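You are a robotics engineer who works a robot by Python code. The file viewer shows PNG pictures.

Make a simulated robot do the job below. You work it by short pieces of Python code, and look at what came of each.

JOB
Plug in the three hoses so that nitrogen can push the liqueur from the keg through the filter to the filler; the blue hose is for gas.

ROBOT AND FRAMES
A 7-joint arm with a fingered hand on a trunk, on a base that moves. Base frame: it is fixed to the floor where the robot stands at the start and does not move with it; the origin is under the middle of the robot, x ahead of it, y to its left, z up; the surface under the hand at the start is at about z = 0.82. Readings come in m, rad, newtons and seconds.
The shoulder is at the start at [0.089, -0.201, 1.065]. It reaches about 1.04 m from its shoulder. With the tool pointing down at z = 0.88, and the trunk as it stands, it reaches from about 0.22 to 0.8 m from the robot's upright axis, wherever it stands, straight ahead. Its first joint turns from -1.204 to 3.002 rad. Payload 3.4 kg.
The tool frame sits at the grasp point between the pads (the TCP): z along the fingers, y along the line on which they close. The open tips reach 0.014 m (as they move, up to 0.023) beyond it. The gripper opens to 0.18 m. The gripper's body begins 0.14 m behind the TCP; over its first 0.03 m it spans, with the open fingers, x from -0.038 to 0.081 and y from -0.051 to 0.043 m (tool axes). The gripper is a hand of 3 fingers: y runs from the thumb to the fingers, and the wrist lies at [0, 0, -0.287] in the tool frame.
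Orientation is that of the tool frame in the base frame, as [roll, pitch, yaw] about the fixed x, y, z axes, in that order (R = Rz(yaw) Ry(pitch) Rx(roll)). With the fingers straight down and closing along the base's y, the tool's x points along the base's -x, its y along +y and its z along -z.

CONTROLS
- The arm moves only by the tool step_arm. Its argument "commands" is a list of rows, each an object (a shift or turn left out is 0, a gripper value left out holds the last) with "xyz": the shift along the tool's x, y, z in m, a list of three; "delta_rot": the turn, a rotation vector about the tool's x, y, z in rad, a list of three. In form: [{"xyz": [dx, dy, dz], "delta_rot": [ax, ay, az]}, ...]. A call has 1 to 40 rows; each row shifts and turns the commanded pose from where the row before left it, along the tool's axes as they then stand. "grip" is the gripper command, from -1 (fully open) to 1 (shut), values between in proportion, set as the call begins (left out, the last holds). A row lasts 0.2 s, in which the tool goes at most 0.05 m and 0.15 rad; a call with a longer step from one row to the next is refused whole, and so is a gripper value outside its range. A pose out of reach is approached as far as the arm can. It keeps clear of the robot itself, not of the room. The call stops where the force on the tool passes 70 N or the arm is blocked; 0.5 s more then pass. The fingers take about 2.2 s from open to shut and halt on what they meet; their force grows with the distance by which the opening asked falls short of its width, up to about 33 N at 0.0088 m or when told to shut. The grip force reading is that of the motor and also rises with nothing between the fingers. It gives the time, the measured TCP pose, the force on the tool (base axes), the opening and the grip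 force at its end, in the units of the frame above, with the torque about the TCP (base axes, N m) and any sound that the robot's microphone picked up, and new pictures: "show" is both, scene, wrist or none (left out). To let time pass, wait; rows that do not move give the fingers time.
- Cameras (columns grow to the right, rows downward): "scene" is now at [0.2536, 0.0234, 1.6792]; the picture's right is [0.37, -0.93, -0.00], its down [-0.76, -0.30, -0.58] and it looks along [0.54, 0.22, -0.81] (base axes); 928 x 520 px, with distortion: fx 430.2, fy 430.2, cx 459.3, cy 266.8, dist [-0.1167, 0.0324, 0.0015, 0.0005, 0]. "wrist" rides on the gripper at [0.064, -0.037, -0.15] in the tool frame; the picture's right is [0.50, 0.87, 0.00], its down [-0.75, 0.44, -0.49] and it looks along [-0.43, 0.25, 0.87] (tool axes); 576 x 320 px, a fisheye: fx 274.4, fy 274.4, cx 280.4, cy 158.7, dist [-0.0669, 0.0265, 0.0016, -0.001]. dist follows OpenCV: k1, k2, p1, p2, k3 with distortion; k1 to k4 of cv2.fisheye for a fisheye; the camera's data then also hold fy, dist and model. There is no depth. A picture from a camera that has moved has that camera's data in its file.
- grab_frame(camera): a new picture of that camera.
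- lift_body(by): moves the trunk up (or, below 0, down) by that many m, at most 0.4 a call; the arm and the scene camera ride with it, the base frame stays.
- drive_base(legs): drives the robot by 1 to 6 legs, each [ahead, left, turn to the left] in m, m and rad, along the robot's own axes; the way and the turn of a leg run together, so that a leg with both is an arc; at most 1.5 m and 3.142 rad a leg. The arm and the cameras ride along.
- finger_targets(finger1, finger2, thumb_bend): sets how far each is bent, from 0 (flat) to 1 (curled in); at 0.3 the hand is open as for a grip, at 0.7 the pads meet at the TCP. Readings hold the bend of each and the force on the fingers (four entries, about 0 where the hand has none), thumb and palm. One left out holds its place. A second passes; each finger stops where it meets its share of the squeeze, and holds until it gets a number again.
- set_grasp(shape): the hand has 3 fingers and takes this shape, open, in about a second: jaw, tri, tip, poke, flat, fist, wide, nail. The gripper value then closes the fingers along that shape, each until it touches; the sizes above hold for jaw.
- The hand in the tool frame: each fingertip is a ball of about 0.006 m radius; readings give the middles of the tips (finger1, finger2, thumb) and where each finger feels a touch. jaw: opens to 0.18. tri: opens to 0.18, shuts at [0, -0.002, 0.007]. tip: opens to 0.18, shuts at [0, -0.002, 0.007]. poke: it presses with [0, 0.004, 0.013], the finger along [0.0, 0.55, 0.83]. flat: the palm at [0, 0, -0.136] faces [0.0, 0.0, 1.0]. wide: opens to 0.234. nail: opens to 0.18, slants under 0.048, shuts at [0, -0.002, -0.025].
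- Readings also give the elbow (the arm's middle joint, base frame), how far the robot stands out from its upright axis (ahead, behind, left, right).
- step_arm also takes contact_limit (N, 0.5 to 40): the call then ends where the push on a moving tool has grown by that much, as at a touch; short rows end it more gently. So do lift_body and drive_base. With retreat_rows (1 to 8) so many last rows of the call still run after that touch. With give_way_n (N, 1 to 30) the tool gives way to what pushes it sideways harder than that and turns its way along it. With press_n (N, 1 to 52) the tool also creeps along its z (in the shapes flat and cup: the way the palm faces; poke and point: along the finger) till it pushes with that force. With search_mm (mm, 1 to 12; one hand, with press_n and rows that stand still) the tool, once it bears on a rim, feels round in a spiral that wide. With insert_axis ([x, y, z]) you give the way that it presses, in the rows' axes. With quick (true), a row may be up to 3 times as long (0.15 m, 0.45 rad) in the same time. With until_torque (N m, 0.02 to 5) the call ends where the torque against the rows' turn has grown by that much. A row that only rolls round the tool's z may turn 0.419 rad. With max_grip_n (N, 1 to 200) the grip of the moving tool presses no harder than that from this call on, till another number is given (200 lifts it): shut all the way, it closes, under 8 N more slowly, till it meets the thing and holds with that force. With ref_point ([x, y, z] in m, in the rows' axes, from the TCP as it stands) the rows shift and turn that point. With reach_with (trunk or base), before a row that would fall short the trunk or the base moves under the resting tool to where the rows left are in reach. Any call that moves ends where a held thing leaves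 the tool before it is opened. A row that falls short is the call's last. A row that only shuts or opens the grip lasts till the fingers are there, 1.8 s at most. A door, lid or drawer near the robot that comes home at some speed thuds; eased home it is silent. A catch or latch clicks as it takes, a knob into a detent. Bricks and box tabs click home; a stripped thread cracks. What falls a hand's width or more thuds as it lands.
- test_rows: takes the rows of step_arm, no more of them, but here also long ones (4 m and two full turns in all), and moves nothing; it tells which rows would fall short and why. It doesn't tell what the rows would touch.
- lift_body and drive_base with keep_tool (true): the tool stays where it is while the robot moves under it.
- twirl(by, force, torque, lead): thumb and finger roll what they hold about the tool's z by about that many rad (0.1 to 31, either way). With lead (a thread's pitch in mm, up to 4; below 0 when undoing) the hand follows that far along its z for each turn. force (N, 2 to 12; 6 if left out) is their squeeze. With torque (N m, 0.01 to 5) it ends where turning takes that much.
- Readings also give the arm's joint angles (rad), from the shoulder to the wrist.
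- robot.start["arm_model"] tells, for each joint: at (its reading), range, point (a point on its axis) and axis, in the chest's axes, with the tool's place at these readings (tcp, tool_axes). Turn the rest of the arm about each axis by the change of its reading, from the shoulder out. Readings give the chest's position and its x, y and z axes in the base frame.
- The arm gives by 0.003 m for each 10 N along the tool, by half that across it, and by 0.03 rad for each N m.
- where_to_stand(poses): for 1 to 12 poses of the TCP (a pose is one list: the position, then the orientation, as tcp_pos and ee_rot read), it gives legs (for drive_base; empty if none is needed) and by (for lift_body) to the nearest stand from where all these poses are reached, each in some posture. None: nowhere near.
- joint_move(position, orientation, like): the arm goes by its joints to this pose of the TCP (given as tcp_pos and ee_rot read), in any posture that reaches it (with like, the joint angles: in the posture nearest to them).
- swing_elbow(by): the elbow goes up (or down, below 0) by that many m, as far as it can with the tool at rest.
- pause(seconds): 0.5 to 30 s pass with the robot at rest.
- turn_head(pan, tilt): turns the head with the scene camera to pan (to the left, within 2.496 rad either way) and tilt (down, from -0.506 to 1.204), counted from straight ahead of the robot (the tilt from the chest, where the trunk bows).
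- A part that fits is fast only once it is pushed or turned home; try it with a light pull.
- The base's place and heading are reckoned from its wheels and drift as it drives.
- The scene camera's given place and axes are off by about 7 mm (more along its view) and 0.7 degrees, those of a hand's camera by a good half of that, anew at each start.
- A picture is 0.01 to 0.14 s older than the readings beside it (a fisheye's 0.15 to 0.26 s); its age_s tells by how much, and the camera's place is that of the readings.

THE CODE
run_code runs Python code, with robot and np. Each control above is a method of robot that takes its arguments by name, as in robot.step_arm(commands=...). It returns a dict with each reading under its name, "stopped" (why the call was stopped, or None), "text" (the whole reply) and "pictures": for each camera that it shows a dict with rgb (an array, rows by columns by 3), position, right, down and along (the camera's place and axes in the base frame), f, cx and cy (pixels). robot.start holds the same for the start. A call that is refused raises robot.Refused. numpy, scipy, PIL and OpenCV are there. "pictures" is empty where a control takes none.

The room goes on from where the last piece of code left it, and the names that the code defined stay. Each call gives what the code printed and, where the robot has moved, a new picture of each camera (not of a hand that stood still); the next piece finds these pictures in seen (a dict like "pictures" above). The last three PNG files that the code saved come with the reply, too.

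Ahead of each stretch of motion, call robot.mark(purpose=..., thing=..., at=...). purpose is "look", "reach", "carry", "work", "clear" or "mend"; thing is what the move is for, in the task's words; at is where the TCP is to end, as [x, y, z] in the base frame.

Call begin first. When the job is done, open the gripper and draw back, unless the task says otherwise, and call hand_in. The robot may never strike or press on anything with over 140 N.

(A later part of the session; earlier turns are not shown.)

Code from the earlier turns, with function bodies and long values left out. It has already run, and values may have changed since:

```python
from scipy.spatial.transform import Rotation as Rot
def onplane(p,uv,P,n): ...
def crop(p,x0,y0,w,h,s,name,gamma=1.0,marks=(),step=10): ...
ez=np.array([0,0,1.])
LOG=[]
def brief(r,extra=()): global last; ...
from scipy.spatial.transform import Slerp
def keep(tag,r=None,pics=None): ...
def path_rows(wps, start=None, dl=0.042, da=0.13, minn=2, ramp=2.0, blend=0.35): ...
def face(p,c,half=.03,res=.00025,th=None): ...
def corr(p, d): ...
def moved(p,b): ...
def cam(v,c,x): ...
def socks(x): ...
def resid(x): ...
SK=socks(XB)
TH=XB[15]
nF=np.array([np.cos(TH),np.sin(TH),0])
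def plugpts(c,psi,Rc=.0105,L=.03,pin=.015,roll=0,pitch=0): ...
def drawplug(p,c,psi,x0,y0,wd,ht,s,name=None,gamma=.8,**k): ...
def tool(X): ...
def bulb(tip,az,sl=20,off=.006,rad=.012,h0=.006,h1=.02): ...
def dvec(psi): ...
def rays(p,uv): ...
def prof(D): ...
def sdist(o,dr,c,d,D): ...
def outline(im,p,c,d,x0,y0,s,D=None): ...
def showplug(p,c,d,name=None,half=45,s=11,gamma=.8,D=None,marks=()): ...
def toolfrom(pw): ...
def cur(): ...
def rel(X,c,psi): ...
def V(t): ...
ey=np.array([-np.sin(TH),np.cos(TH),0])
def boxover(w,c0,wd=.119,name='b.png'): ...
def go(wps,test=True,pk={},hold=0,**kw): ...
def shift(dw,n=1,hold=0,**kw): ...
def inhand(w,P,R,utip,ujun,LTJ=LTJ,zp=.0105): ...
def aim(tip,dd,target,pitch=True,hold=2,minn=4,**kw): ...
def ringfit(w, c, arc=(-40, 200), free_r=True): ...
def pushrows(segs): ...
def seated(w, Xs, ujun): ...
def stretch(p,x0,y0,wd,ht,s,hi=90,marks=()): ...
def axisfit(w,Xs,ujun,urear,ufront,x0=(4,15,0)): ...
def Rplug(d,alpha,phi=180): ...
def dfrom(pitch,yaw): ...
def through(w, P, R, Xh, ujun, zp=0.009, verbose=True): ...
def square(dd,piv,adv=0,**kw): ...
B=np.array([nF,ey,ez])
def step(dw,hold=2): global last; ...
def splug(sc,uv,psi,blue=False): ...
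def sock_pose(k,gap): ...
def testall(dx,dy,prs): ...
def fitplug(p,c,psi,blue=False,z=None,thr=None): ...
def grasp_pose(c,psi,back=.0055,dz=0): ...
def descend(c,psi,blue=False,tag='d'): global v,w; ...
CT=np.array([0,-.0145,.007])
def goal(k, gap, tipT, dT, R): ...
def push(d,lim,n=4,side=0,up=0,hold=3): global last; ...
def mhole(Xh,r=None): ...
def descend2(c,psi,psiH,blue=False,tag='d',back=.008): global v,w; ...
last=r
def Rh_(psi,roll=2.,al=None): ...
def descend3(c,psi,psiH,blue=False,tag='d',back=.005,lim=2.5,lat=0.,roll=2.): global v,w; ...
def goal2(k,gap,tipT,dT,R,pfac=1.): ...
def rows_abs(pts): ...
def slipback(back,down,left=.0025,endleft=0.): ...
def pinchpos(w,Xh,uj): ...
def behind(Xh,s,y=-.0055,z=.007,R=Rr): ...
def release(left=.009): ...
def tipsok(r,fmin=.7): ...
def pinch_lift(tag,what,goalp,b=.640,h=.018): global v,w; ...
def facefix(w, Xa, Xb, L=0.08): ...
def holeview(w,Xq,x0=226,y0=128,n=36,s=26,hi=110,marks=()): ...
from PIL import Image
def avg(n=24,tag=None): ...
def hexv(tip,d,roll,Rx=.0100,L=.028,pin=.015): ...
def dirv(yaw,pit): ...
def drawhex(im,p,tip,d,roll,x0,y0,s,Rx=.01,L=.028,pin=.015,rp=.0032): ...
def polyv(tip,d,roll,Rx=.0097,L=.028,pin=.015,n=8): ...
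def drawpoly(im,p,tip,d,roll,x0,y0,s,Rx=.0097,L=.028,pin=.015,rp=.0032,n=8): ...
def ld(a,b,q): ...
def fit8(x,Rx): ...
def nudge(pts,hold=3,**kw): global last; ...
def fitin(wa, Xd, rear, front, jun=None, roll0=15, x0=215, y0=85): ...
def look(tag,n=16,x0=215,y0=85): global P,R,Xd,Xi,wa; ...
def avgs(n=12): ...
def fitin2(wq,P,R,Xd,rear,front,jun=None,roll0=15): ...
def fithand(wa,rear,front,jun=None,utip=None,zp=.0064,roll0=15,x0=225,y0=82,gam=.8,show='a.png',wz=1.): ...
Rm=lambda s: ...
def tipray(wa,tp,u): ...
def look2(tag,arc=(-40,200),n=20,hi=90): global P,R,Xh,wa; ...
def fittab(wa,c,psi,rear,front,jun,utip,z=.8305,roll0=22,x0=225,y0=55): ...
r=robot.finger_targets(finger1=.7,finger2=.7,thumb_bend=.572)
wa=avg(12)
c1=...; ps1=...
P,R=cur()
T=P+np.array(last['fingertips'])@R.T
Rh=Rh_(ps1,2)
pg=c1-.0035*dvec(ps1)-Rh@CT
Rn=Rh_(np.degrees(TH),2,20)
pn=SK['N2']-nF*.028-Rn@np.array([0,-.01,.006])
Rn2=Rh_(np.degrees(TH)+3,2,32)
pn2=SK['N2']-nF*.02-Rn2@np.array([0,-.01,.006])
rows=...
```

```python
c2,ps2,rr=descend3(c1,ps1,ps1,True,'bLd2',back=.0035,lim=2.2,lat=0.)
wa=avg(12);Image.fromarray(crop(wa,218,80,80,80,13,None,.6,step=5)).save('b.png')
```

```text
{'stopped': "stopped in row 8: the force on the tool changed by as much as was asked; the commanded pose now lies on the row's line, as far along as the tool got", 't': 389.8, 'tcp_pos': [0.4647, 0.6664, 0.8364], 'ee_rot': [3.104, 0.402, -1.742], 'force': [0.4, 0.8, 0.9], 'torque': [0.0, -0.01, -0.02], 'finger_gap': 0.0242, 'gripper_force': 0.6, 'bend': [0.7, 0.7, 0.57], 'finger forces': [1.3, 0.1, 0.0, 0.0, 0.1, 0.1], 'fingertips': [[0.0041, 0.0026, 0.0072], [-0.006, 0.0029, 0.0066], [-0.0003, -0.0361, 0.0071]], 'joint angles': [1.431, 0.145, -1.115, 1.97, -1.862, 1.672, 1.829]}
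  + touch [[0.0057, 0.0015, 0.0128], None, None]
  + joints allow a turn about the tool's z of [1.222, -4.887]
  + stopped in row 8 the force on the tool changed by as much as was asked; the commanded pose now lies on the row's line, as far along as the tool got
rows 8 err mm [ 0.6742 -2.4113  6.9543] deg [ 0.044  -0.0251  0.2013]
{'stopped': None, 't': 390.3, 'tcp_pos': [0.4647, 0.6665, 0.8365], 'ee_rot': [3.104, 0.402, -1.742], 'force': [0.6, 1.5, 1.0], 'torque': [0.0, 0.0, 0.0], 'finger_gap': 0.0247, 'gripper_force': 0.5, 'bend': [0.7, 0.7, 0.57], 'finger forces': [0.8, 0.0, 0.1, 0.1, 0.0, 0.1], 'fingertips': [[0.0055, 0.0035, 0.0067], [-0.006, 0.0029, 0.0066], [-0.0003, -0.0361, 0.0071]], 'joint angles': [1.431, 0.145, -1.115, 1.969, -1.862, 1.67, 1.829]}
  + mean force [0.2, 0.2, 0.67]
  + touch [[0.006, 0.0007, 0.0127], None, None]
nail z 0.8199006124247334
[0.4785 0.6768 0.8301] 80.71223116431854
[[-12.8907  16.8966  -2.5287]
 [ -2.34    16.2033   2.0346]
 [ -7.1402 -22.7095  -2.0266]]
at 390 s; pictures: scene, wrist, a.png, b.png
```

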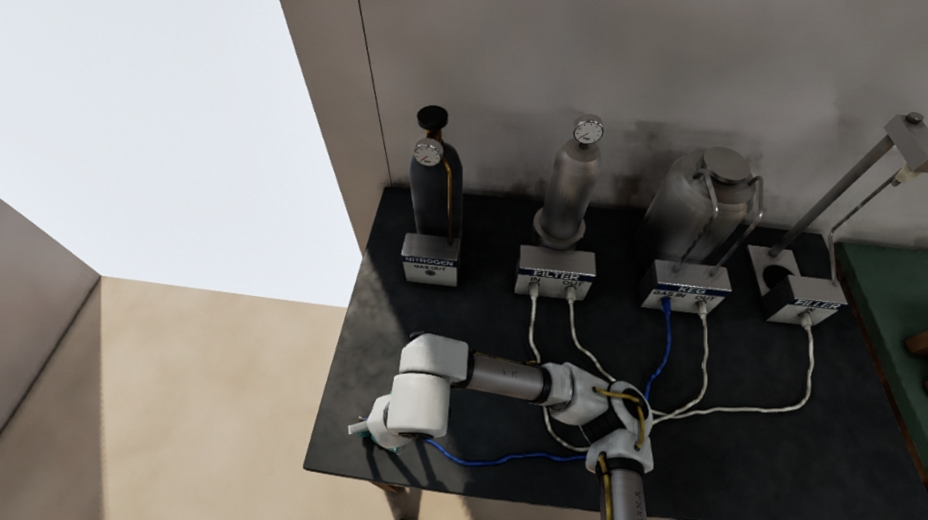

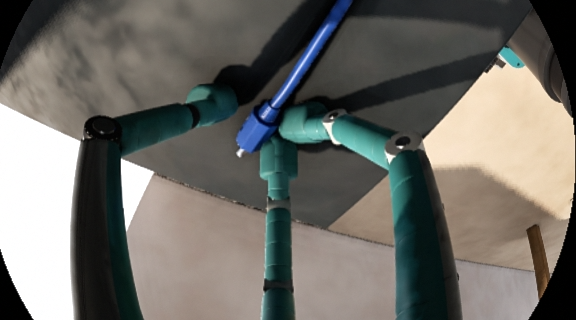

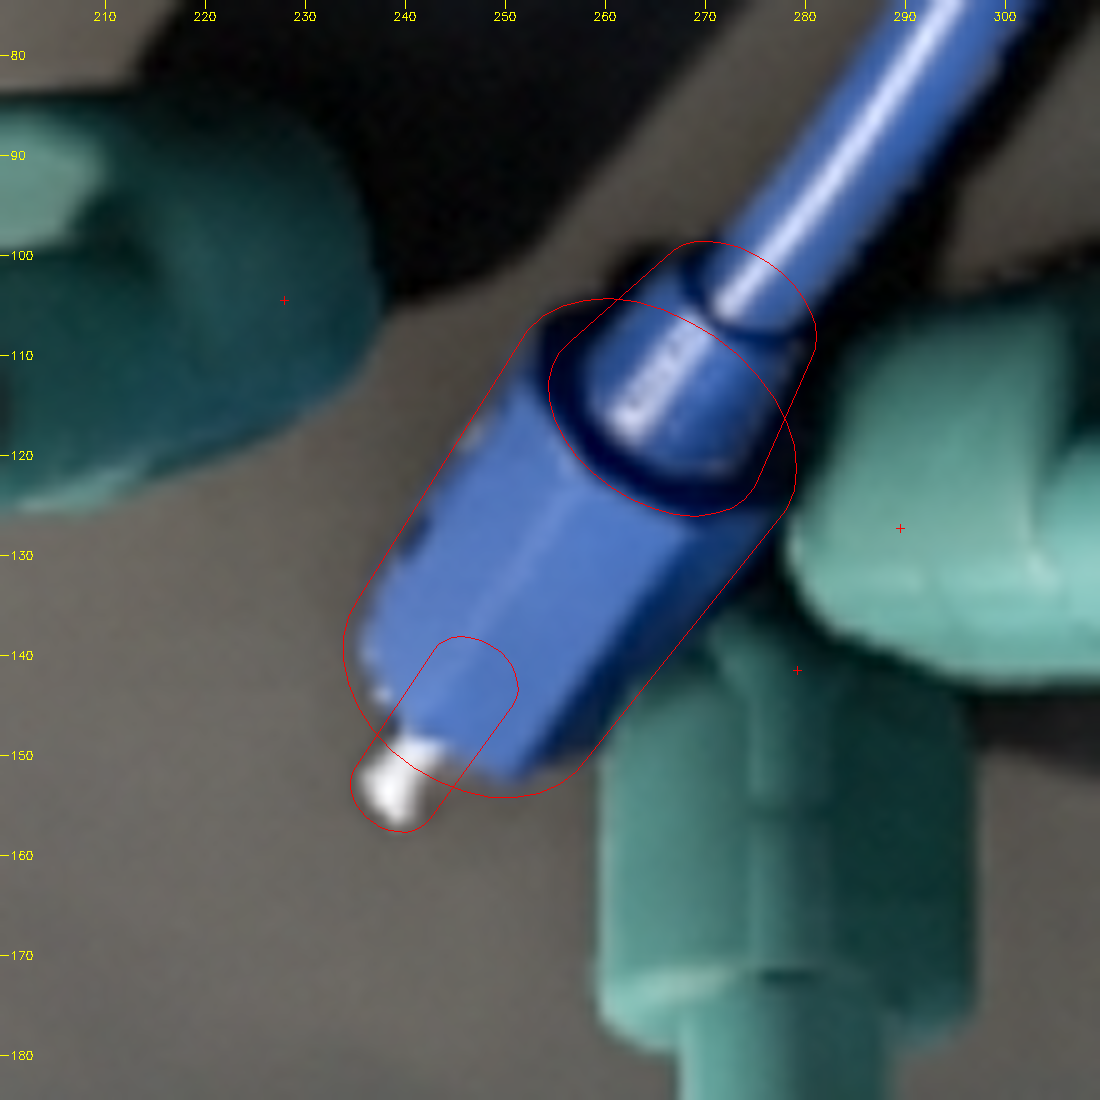

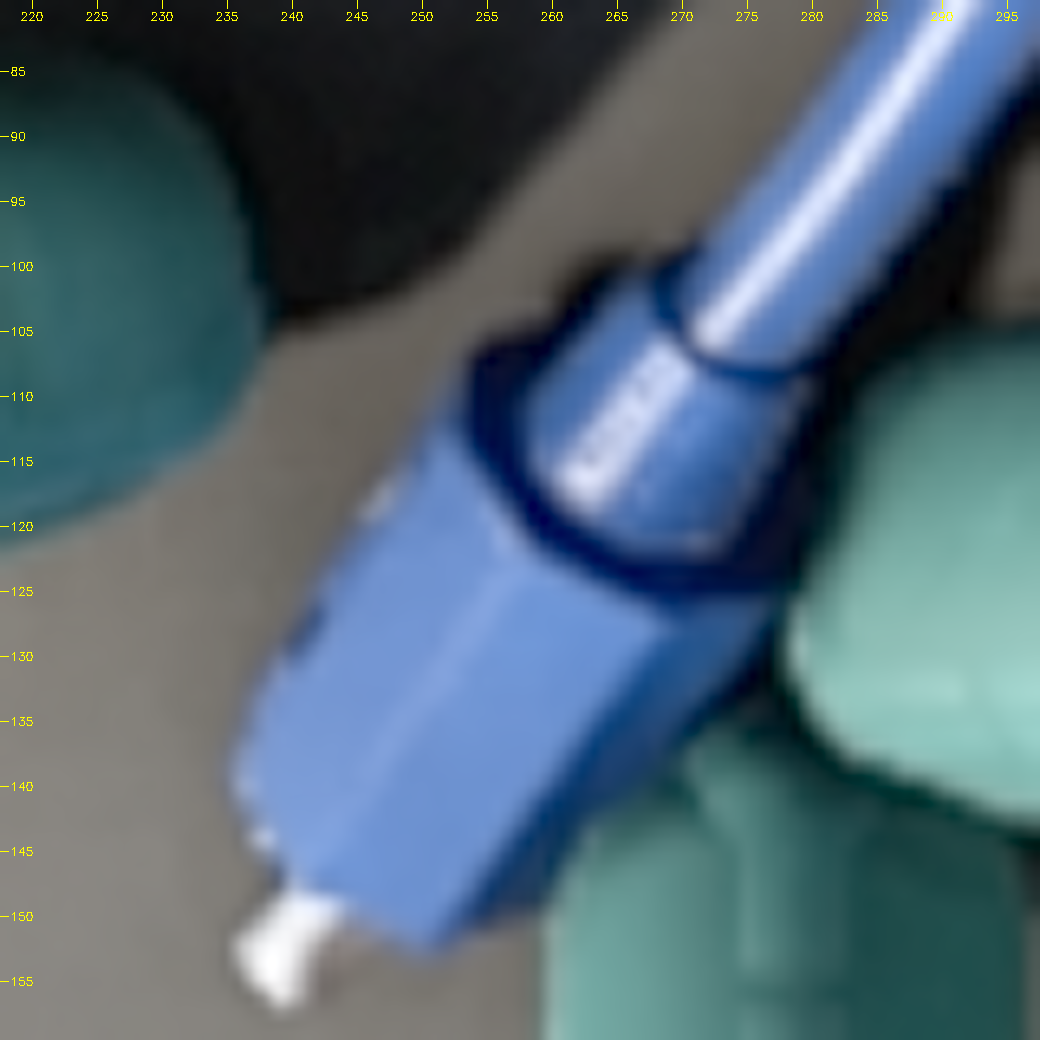

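```python
c2,ps2=fittab(wa,c1,ps1,{6:(252.5,112.5),7:(258,122.3),0:(269,127)},{6:(235,139.3),7:(240.3,147.7),0:(250.5,153)},(274.7,102.7),(239.3,153.3),z=.8301,x0=218,y0=80)
P,R=cur();T=P+np.array(last['fingertips'])@R.T;print(rel(T,c2,ps2))
a=(c2+dvec(ps2)*.029-P)@R;b=(c2-dvec(ps2)*.02-P)@R;m=b+(a-b)*(0-b[0])/(a[0]-b[0]);print(m,np.linalg.norm(a-m))
```

```text
[478.1486 674.8397  81.0722  23.8921] 1.3639614092728958
[[-10.8124  16.8978  -2.5281]
 [ -0.2664  16.1382   2.0352]
 [ -5.3109 -22.7436  -2.026 ]]
[ 0.     -0.0133  0.0056] 0.03516009235099572
at 390 s; pictures: a.png
```

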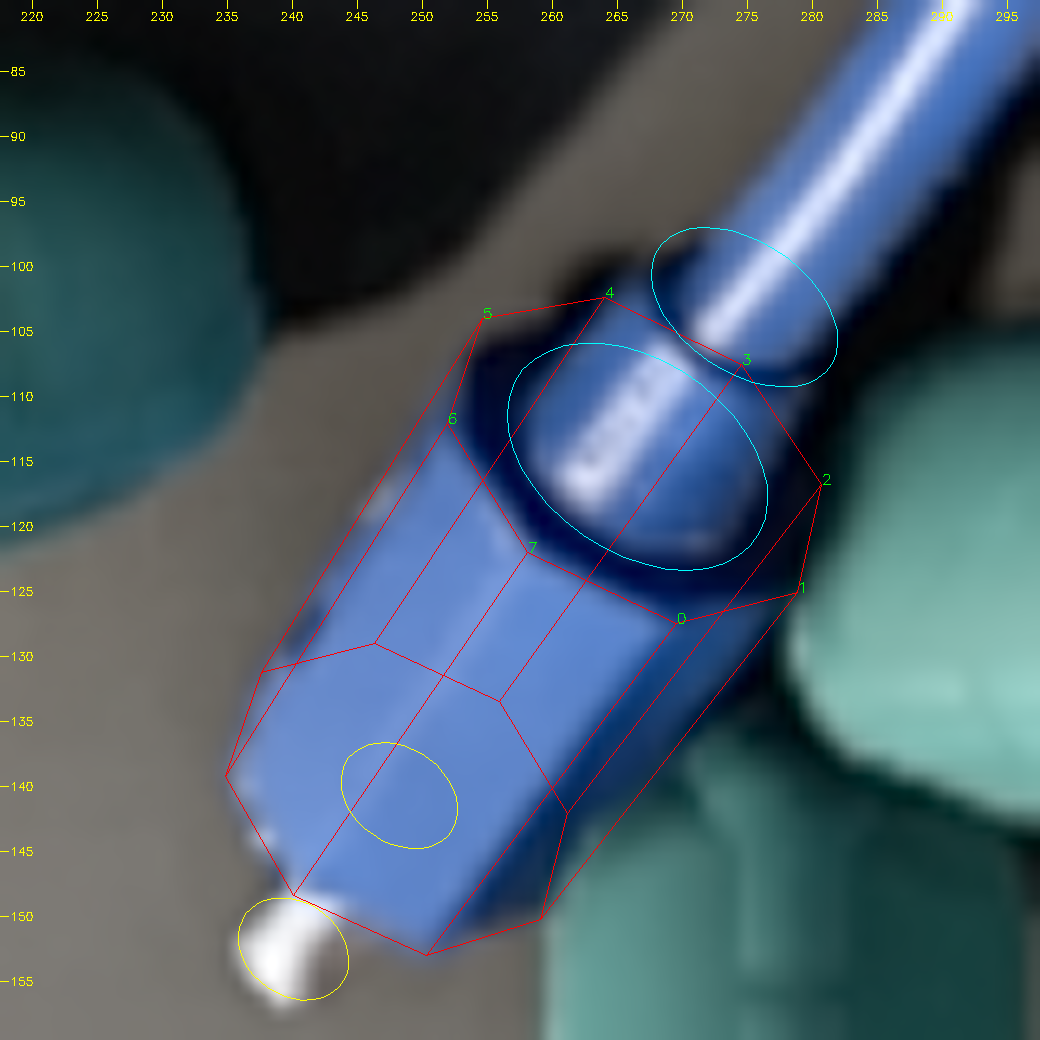

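```python
P,R=cur()
dT2=dvec(ps2)@R;dT2[1]=0;dT2/=np.linalg.norm(dT2);tipT2=np.array([0,-.010,.0056])+dT2*.034
pg,Rgoal=goal2('N2',.020,tipT2,dT2,R);print(pg,Rot.from_matrix(Rgoal).as_euler('xyz'))
sl=Slerp([0,1],Rot.from_matrix([R,Rgoal]));Rm=lambda s:sl(s).as_matrix()
wps=[(P+[.003,0,.016],R),(np.array([.53,.675,.865]),Rm(.22)),(np.array([.63,.66,.875]),Rm(.62)),(pg-nF*.04+ey*.004,Rm(.96)),(pg,Rgoal)]
rows=path_rows(wps,dl=.022,da=.08);tt=robot.test_rows(commands=rows)['text'];print(len(rows),tt)
if 'every row' in tt:
    r=robot.finger_targets(thumb_bend=.645);brief(r)
    ff=r['finger forces'];t=np.array(r['fingertips'])
    if min(ff[0],ff[1],ff[4])>.5 and t[0,0]>.002 and t[1,0]<-.001 and t[2,1]<-.016:
        robot.mark(purpose="carry",thing="free end of the blue gas hose",at=[float(x) for x in pg])
        r=robot.step_arm(commands=rows+[{'xyz':[0,0,0]}]*3);brief(r);print(tipsok(r))
keep('bLs');wa=avg(1);Image.fromarray(crop(wa,220,88,85,85,12,None,.6,step=5)).save('a.png')
```

```text
[0.7479 0.6284 0.8783] [ 3.1033  0.4013 -3.1306]
22 every row is in reach
fingertips at the last pose, as now bent (base frame): [[0.745, 0.631, 0.871], [0.756, 0.63, 0.876], [0.751, 0.591, 0.872]]
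{'stopped': None, 't': 391.6, 'tcp_pos': [0.4647, 0.6665, 0.8364], 'ee_rot': [3.105, 0.399, -1.74], 'force': [0.6, 0.2, 1.3], 'torque': [0.01, -0.01, -0.01], 'finger_gap': 0.0107, 'gripper_force': 9.8, 'bend': [0.7, 0.7, 0.64], 'finger forces': [4.8, 5.4, 0.1, 0.0, 9.4, 0.1], 'fingertips': [[0.0069, 0.0043, 0.0071], [-0.0057, 0.0048, 0.0081], [0.0006, -0.0204, 0.0075]], 'joint angles': [1.431, 0.145, -1.115, 1.969, -1.862, 1.67, 1.829]}
  + mean force [0.29, -0.03, 0.57]
  + touch [[0.0045, 0.0008, 0.0071], [-0.0052, 0.0012, 0.0076], [-0.0007, -0.0166, 0.0078]]
{'stopped': None, 't': 397.1, 'tcp_pos': [0.7472, 0.626, 0.8789], 'ee_rot': [3.104, 0.401, -3.137], 'force': [-0.1, 0.8, 0.1], 'torque': [0.0, -0.04, 0.03], 'finger_gap': 0.0119, 'gripper_force': 5.4, 'bend': [0.71, 0.68, 0.63], 'finger forces': [2.8, 3.7, 0.1, 0.0, 5.8, 0.0], 'fingertips': [[0.002, 0.0055, 0.0075], [-0.0095, 0.0033, 0.0079], [-0.0002, -0.0224, 0.0081]], 'joint angles': [1.672, 0.037, -1.107, 1.337, -2.192, 1.778, 2.663]}
  + mean force [0.24, -0.11, 0.25]
  + touch [[0.0025, 0.0011, 0.0073], [-0.0095, -0.0013, 0.0079], [-0.0005, -0.017, 0.0067]]
  + joints allow a turn about the tool's z of [0.524, -5.76]
False
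at 397 s; pictures: scene, wrist, a.png
```

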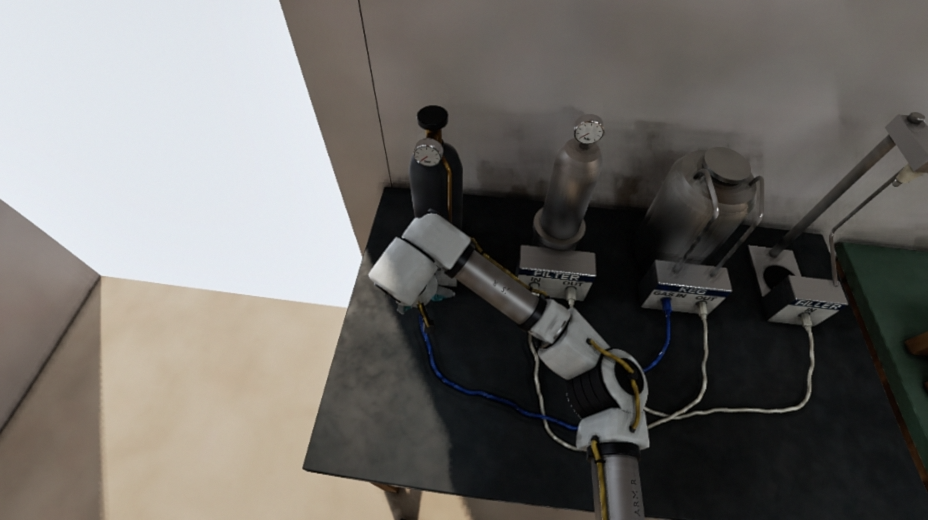

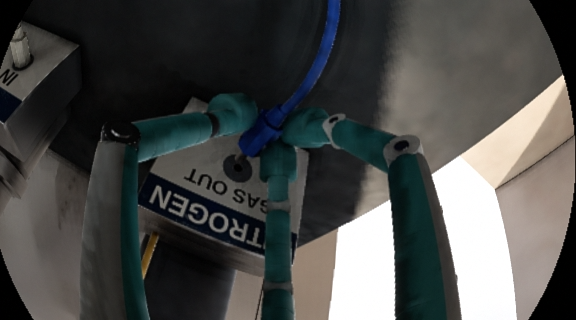

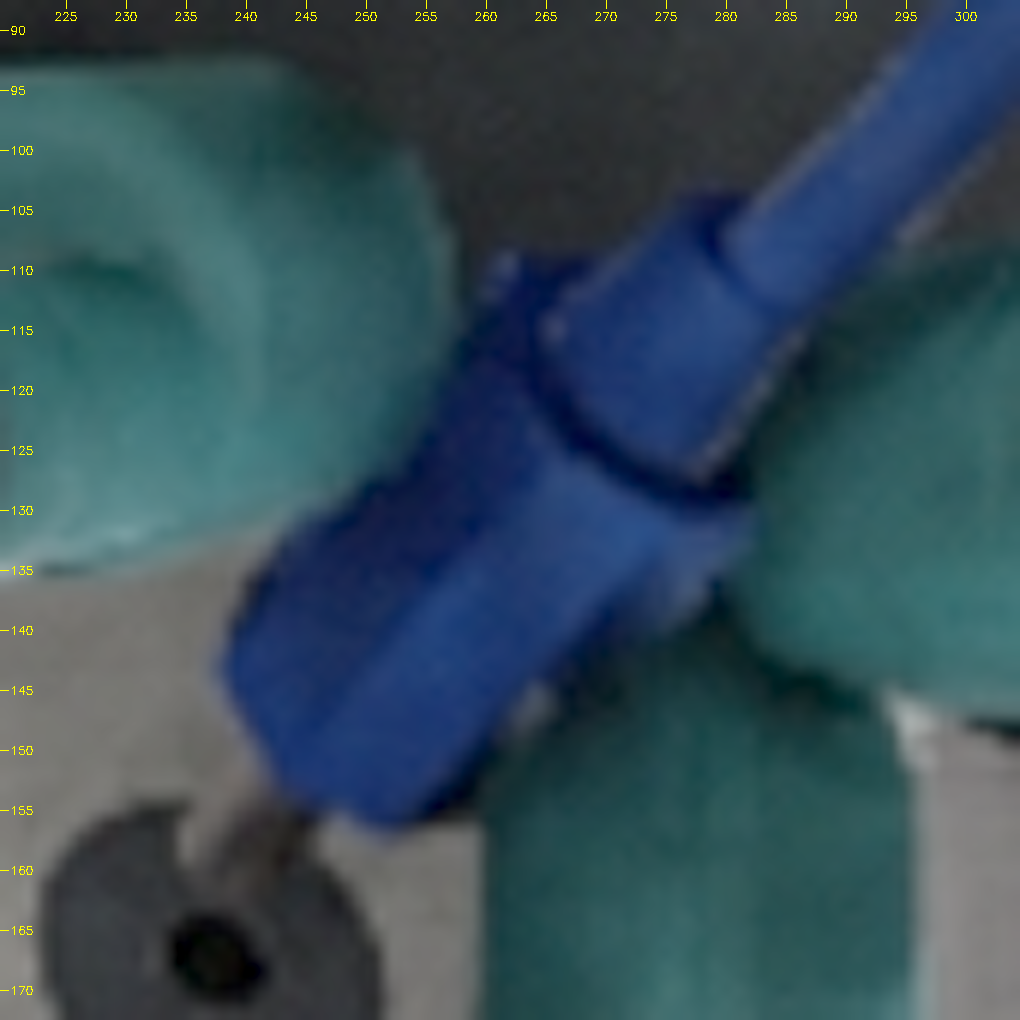

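```python
w1_=avg(1);wa=avg(16);w2_=avg(1);print(np.abs(w1_['rgb']-w2_['rgb'])[90:170,220:300].mean())
Image.fromarray(crop(wa,215,98,85,85,12,None,.6,step=5)).save('a.png')
Xh=onplane(wa,(237.3,167.5),SK['N2'],nF);Xh=ringfit(wa,Xh,(0,360));Xh=ringfit(wa,Xh,(0,360));print(Xh)
Image.fromarray(holeview(wa,Xh,219,146,40,24,hi=110)).save('b.png')
```

```text
2.0946354166666667
ring [-0.1398  0.1808 12.0513] 60 inl 47 px [237.4043 167.7618]
ring [-0.0147 -0.0181 12.0444] 60 inl 49 px [237.4279 167.751 ]
[0.8043 0.6189 0.8724]
at 397 s; pictures: a.png, b.png
```

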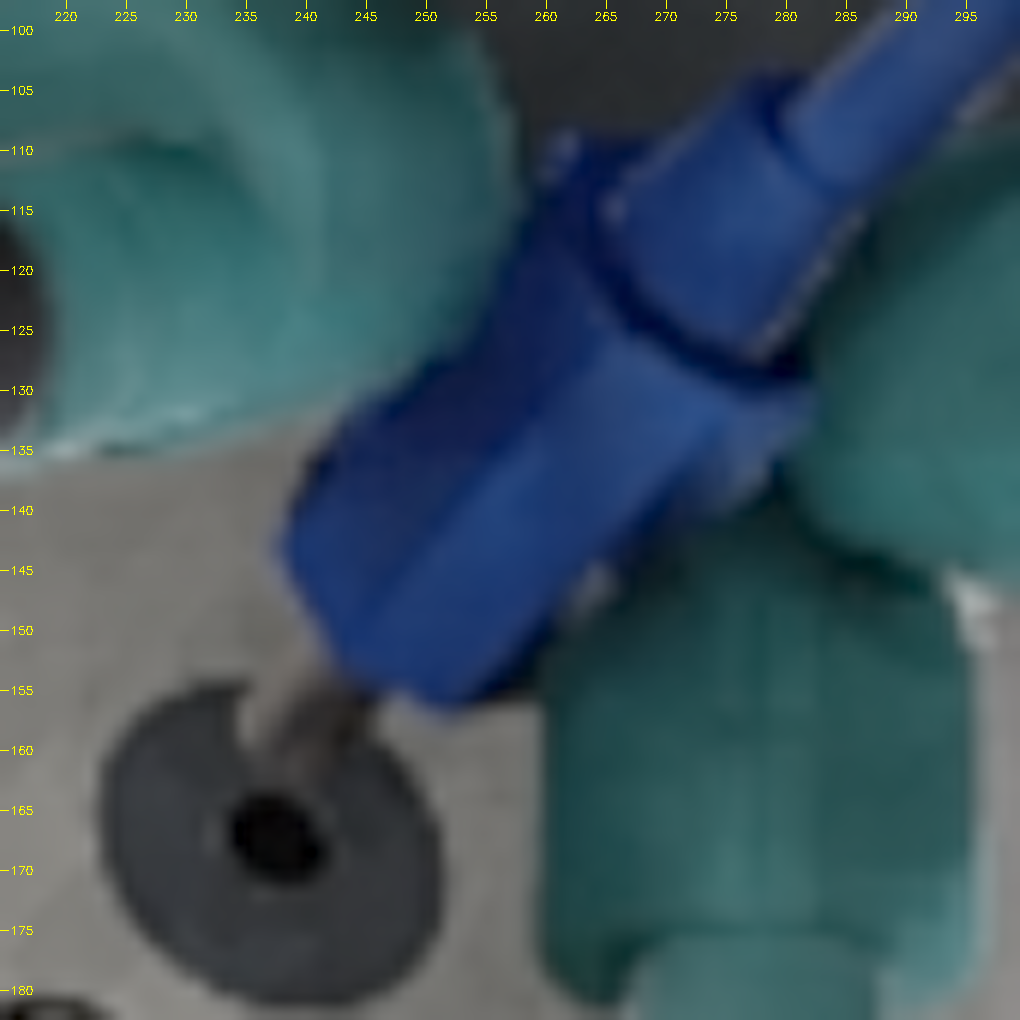

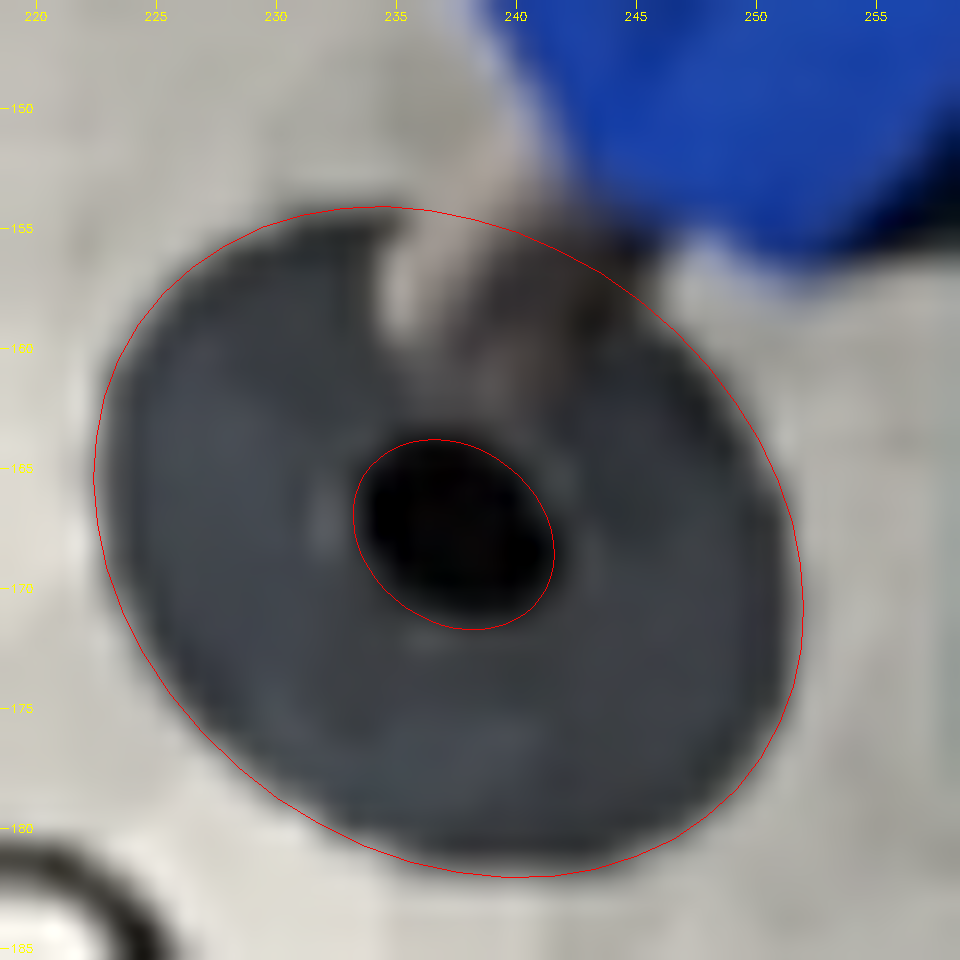

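```python
tp,dd,x=fithand(wa,{0:(275.3,131.3),7:(265.3,125),6:(261.3,116),5:(262,109)},{0:(251.7,157),7:(242.3,152.7),6:(237.7,143.3)},(283.7,108),utip=(238.7,158.8),zp=.0056,roll0=20,x0=218,y0=98,gam=.6,wz=3)
print('tip-hole',B@(tp-Xh)*1e3)
# check the panel's heading from its edges
im,U,Vv,e=face(wa,Xh,.06,.00025);Image.fromarray((np.clip(im/255,0,1)**.6*255).astype(np.uint8)).resize((960,960)).save('b.png')
```

```text
tip-pinch,y,z,yaw rel,pitch,roll [36.8 -8.6  5.7 -6.   6.3 20. ] cost 3.12 yaw abs -5.9 tip px [239.3 158.5]
tip-hole [-17.9584  -3.9783   4.7507]
at 397 s; pictures: a.png, b.png
```

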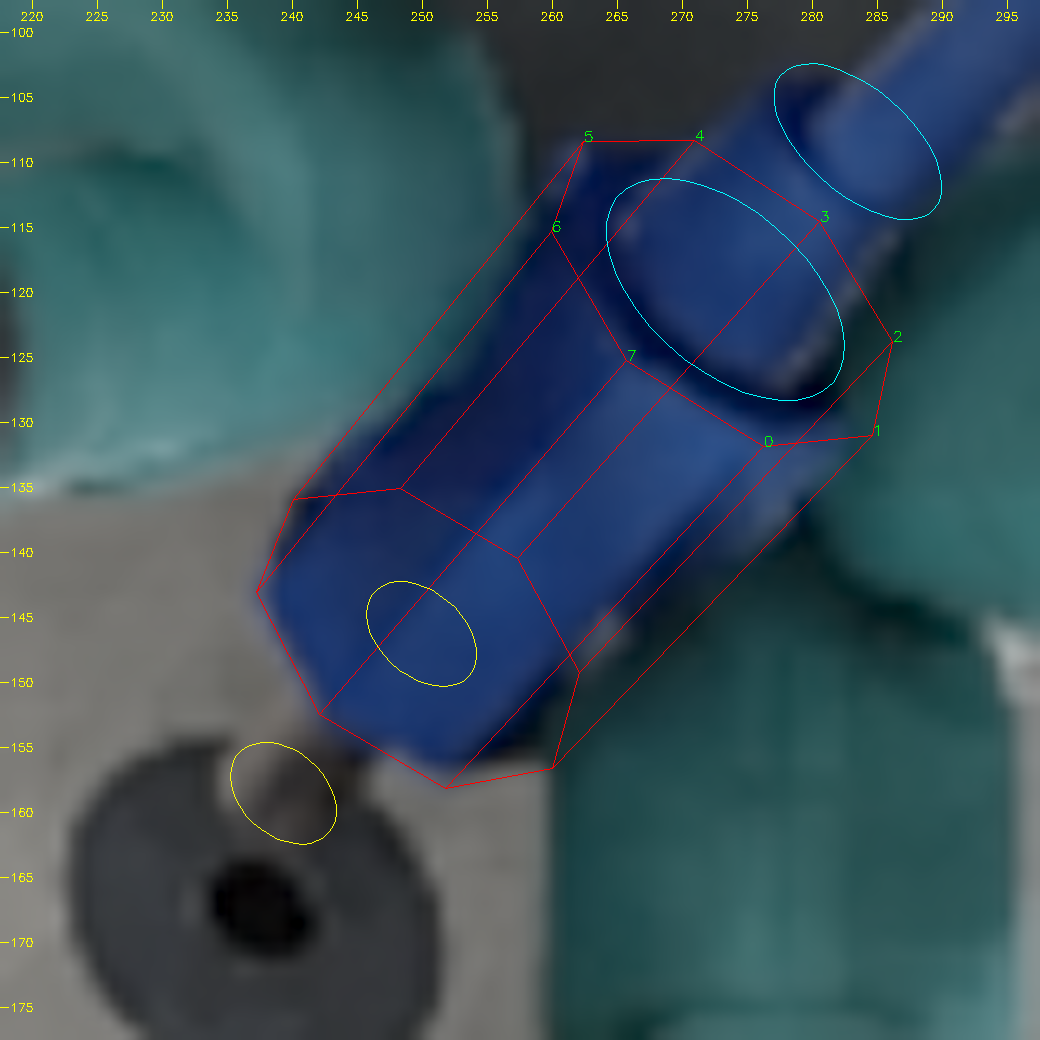

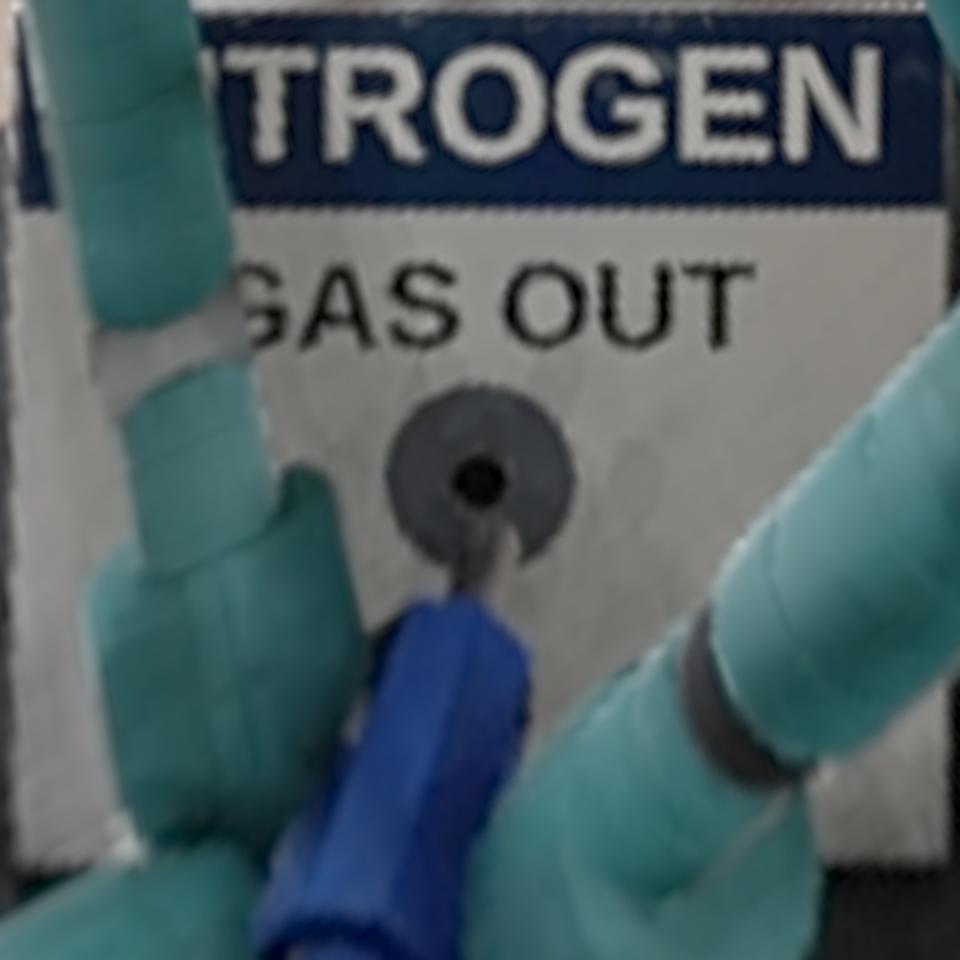

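```python
tp2,rd=tipray(wa,tp,(238.8,158.8));print(B@(tp2-Xh)*1e3,'ray',B@rd)
ddm=dirv(np.radians(-5),np.radians(6.0))
Q=(Rot.from_rotvec(ey*np.arcsin(ddm[2]))*Rot.from_rotvec(ez*(TH-np.arctan2(ddm[1],ddm[0])))).as_matrix();rd2=Q@rd
r=aim(tp2,ddm,Xh-rd2*.003-nF*.003,hold=3,minn=6,contact_limit=2.5)
look2('bLs2',arc=(-60,240),n=12,hi=110)
```

```text
[-17.7237  -4.2278   5.0075] ray [ 0.7937  0.136  -0.593 ]
{'stopped': None, 't': 399.0, 'tcp_pos': [0.7593, 0.6263, 0.8798], 'ee_rot': [3.099, 0.3, -3.052], 'force': [-0.6, 0.4, -0.3], 'torque': [0.02, 0.03, 0.01], 'finger_gap': 0.0112, 'gripper_force': 7.5, 'bend': [0.7, 0.69, 0.64], 'finger forces': [3.3, 4.3, 0.0, 0.1, 7.1, 0.0], 'fingertips': [[0.004, 0.0038, 0.0078], [-0.0091, 0.0021, 0.0084], [-0.0002, -0.0222, 0.0085]], 'joint angles': [1.684, 0.012, -1.075, 1.185, -2.117, 1.768, 2.485]}
  + mean force [-0.1, -0.12, -0.26]
  + touch [[0.0033, -0.0001, 0.0067], [-0.0067, -0.0012, 0.008], [-0.0005, -0.0179, 0.0091]]
  + joints allow a turn about the tool's z of [0.524, -5.411]
rows 6 err mm [-0.3102  0.1767 -0.0439] deg [-0.3234 -0.1042 -0.2146]
ring [ 0.4097  1.1034 11.8825] 50 inl 45 px [236.1788 162.089 ]
ring [ 0.0266  0.0219 11.9123] 50 inl 46 px [236.139  162.0941]
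hole px [236.14 162.09] TCP-face [43.  -9.2 -4.8]
at 399 s; pictures: scene, wrist, a.png, b.png
```

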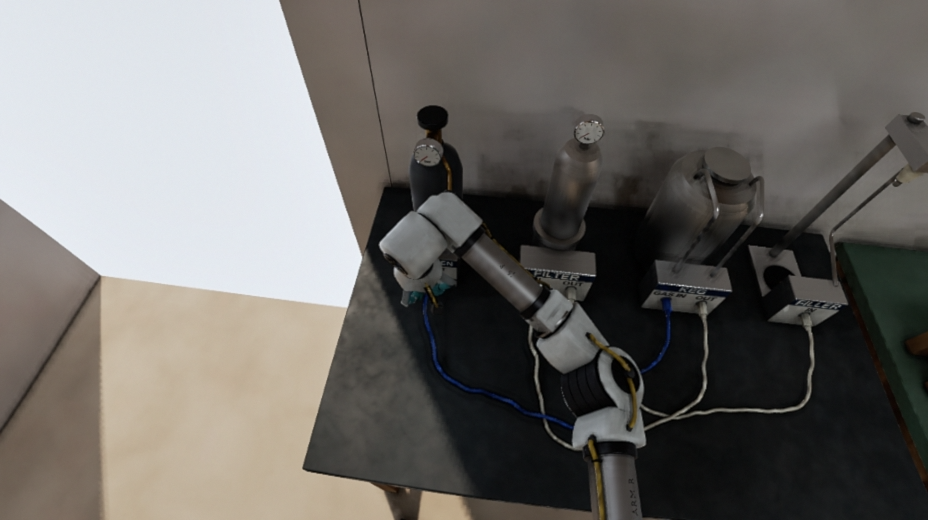

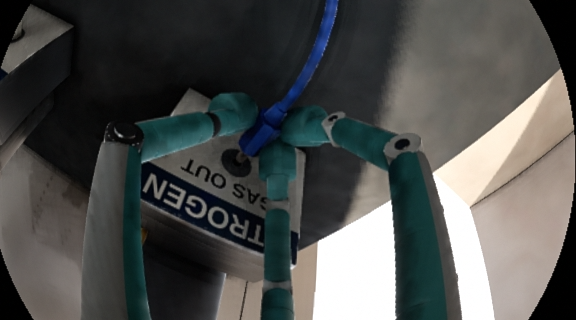

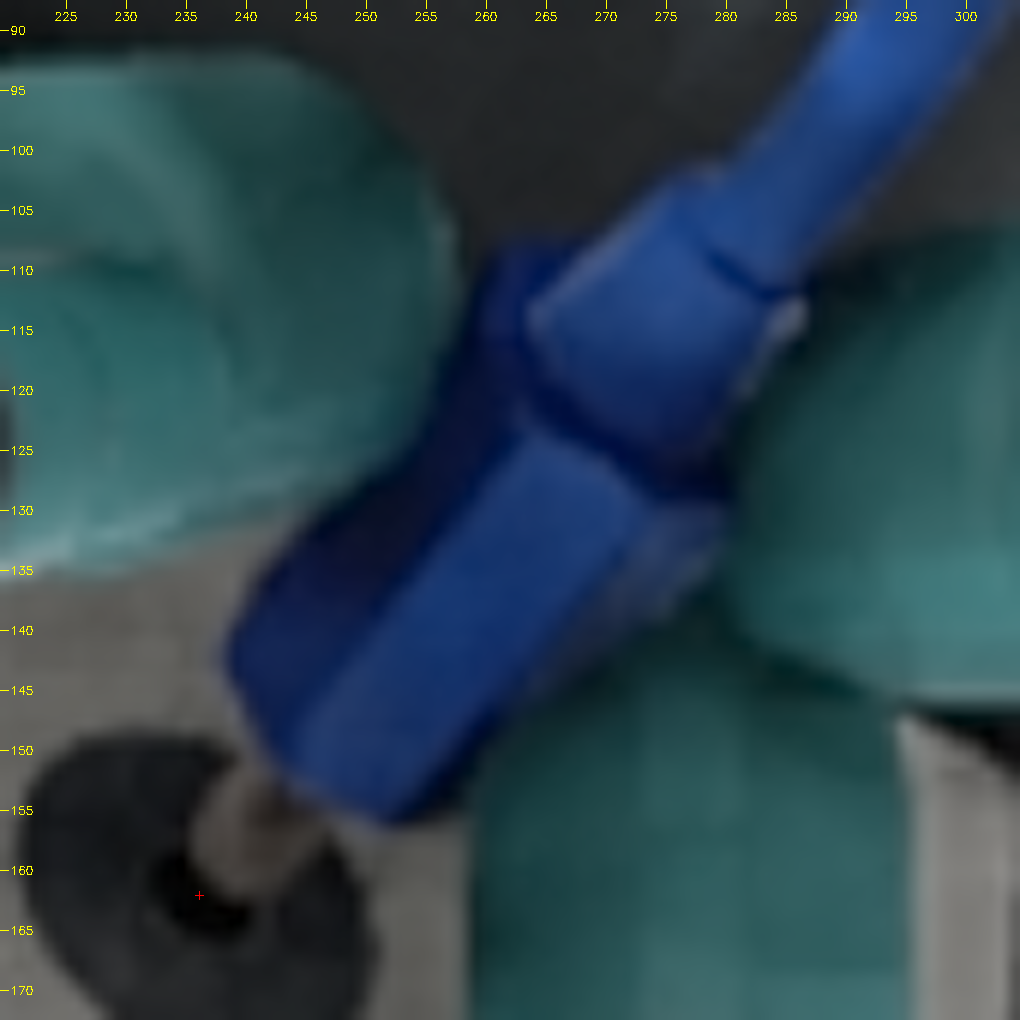

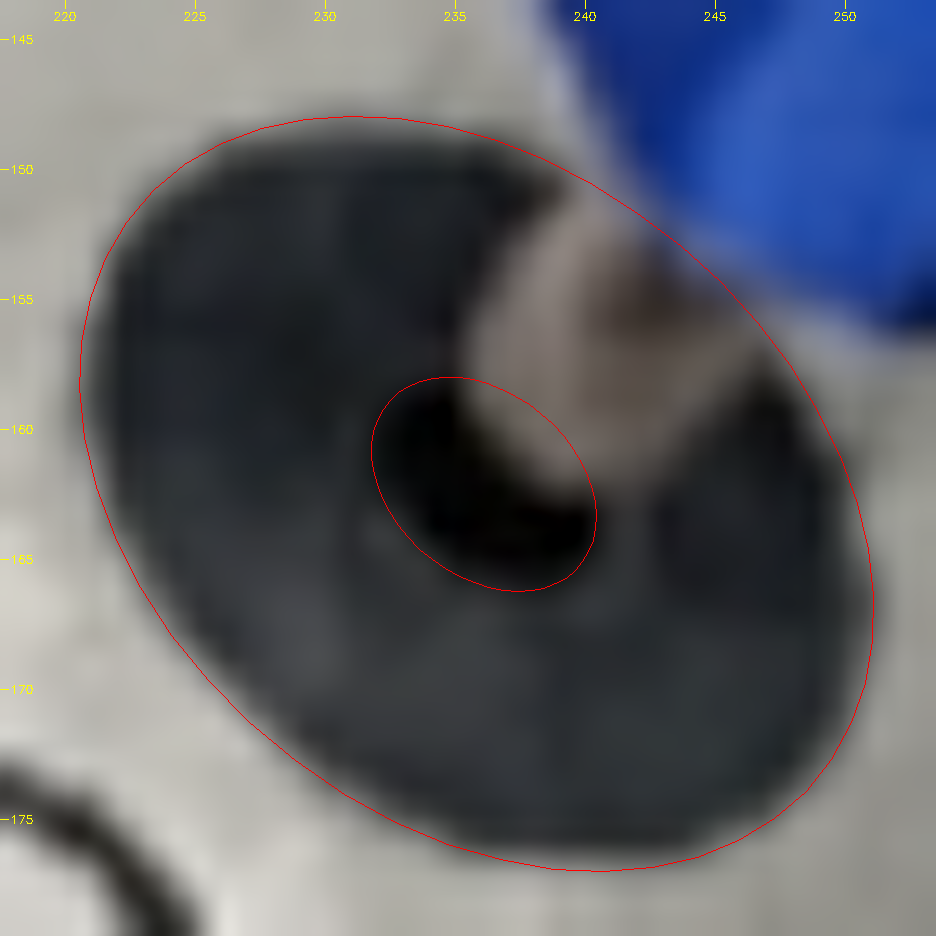

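```python
tp,dd,x=fithand(wa,{0:(273.7,130),7:(264,123.3),5:(261,108)},{0:(251.7,156.5),7:(242.7,152),6:(238,142.5)},(282,106.5),utip=(239.5,158.5),zp=.0056,roll0=20,x0=218,y0=98,gam=.6,wz=3)
tp2,rd=tipray(wa,tp,(239.5,158.5));e=B@(Xh-tp2);print('to hole',e*1e3,B@rd)
print([np.round(np.array(q['tcp_pos'])*1e3,1) for q in LOG[-2:]],P)
```

```text
tip-pinch,y,z,yaw rel,pitch,roll [36.3 -9.5  5.6 -3.6 -0.2 18.4] cost 2.11 yaw abs 1.5 tip px [240.6 158.3]
to hole [ 3.9415 -0.4746  0.8522] [ 0.7107  0.2007 -0.6742]
[array([747.2, 626. , 878.9]), array([759.3, 626.3, 879.8])] [0.7611 0.6266 0.8783]
at 399 s; pictures: a.png
```

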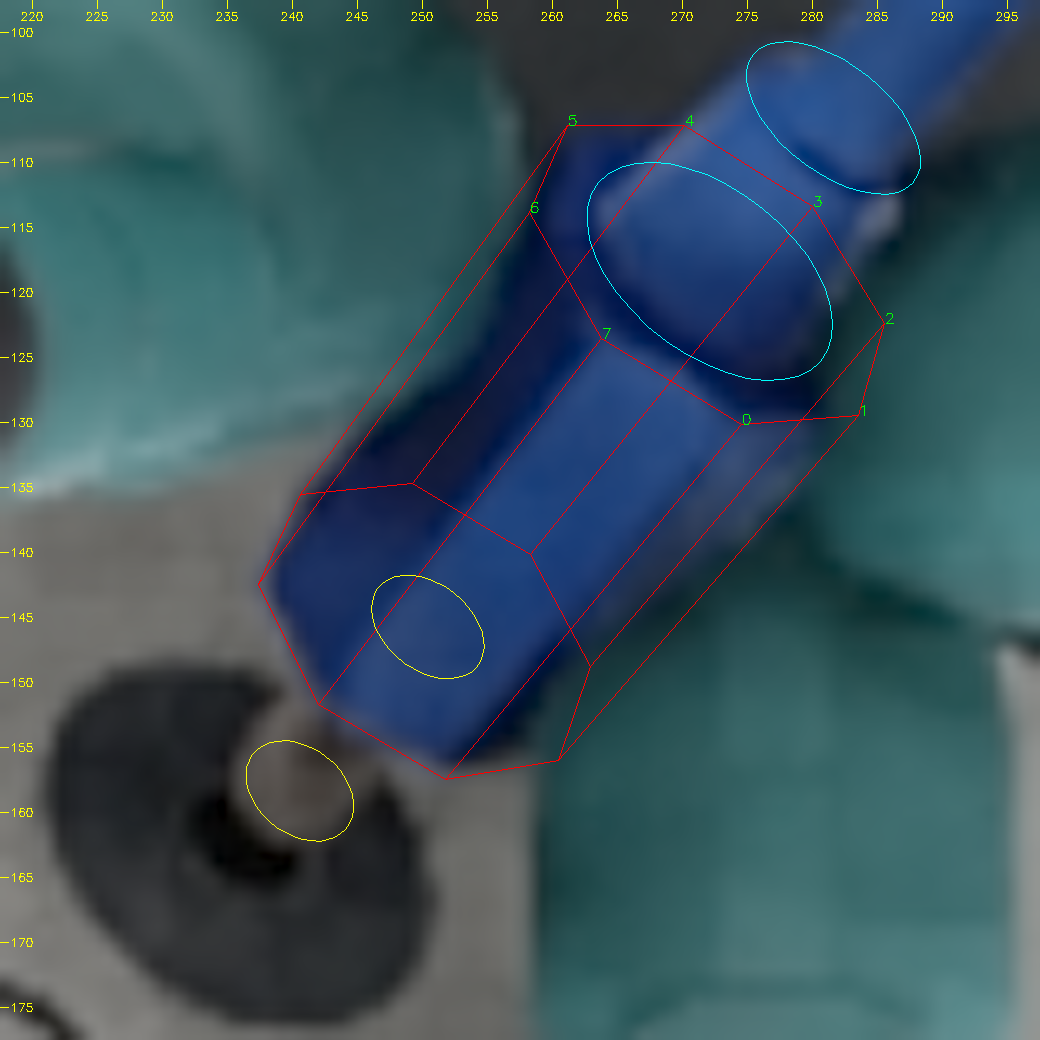

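```python
Pa=np.array(last['tcp_pos'])
robot.mark(purpose="work",thing="blue hose plug into NITROGEN GAS OUT",at=[float(x) for x in Pa+nF*.012])
r=nudge([(.0015,-.0001,-.0003),(.003,-.0001,-.0005),(.0045,-.0001,-.0005),(.0058,-.0001,-.0005),(.007,-.0001,-.0005)],hold=3)
look2('bLs3',arc=(-50,220),n=12,hi=110)
```

```text
pos [6.6 0.3 1. ] F [-1.9 -0.2 -0.7] T [-0.05, -0.01, -0.01] ff [3.3, 4.5, 0.1, 0.1, 7.2, 0.0] tips [[4.0, 3.8, 7.8], [-7.2, 3.0, 7.7], [-0.2, -22.2, 8.5]] None None
ring [-0.1768  0.5668 11.8447] 45 inl 42 px [240.8914 156.6934]
ring [ 0.0115 -0.0038 11.8729] 45 inl 39 px [240.8782 156.6818]
hole px [240.88 156.68] TCP-face [36.7 -8.9 -5.5]
at 401 s; pictures: scene, wrist, a.png, b.png
```

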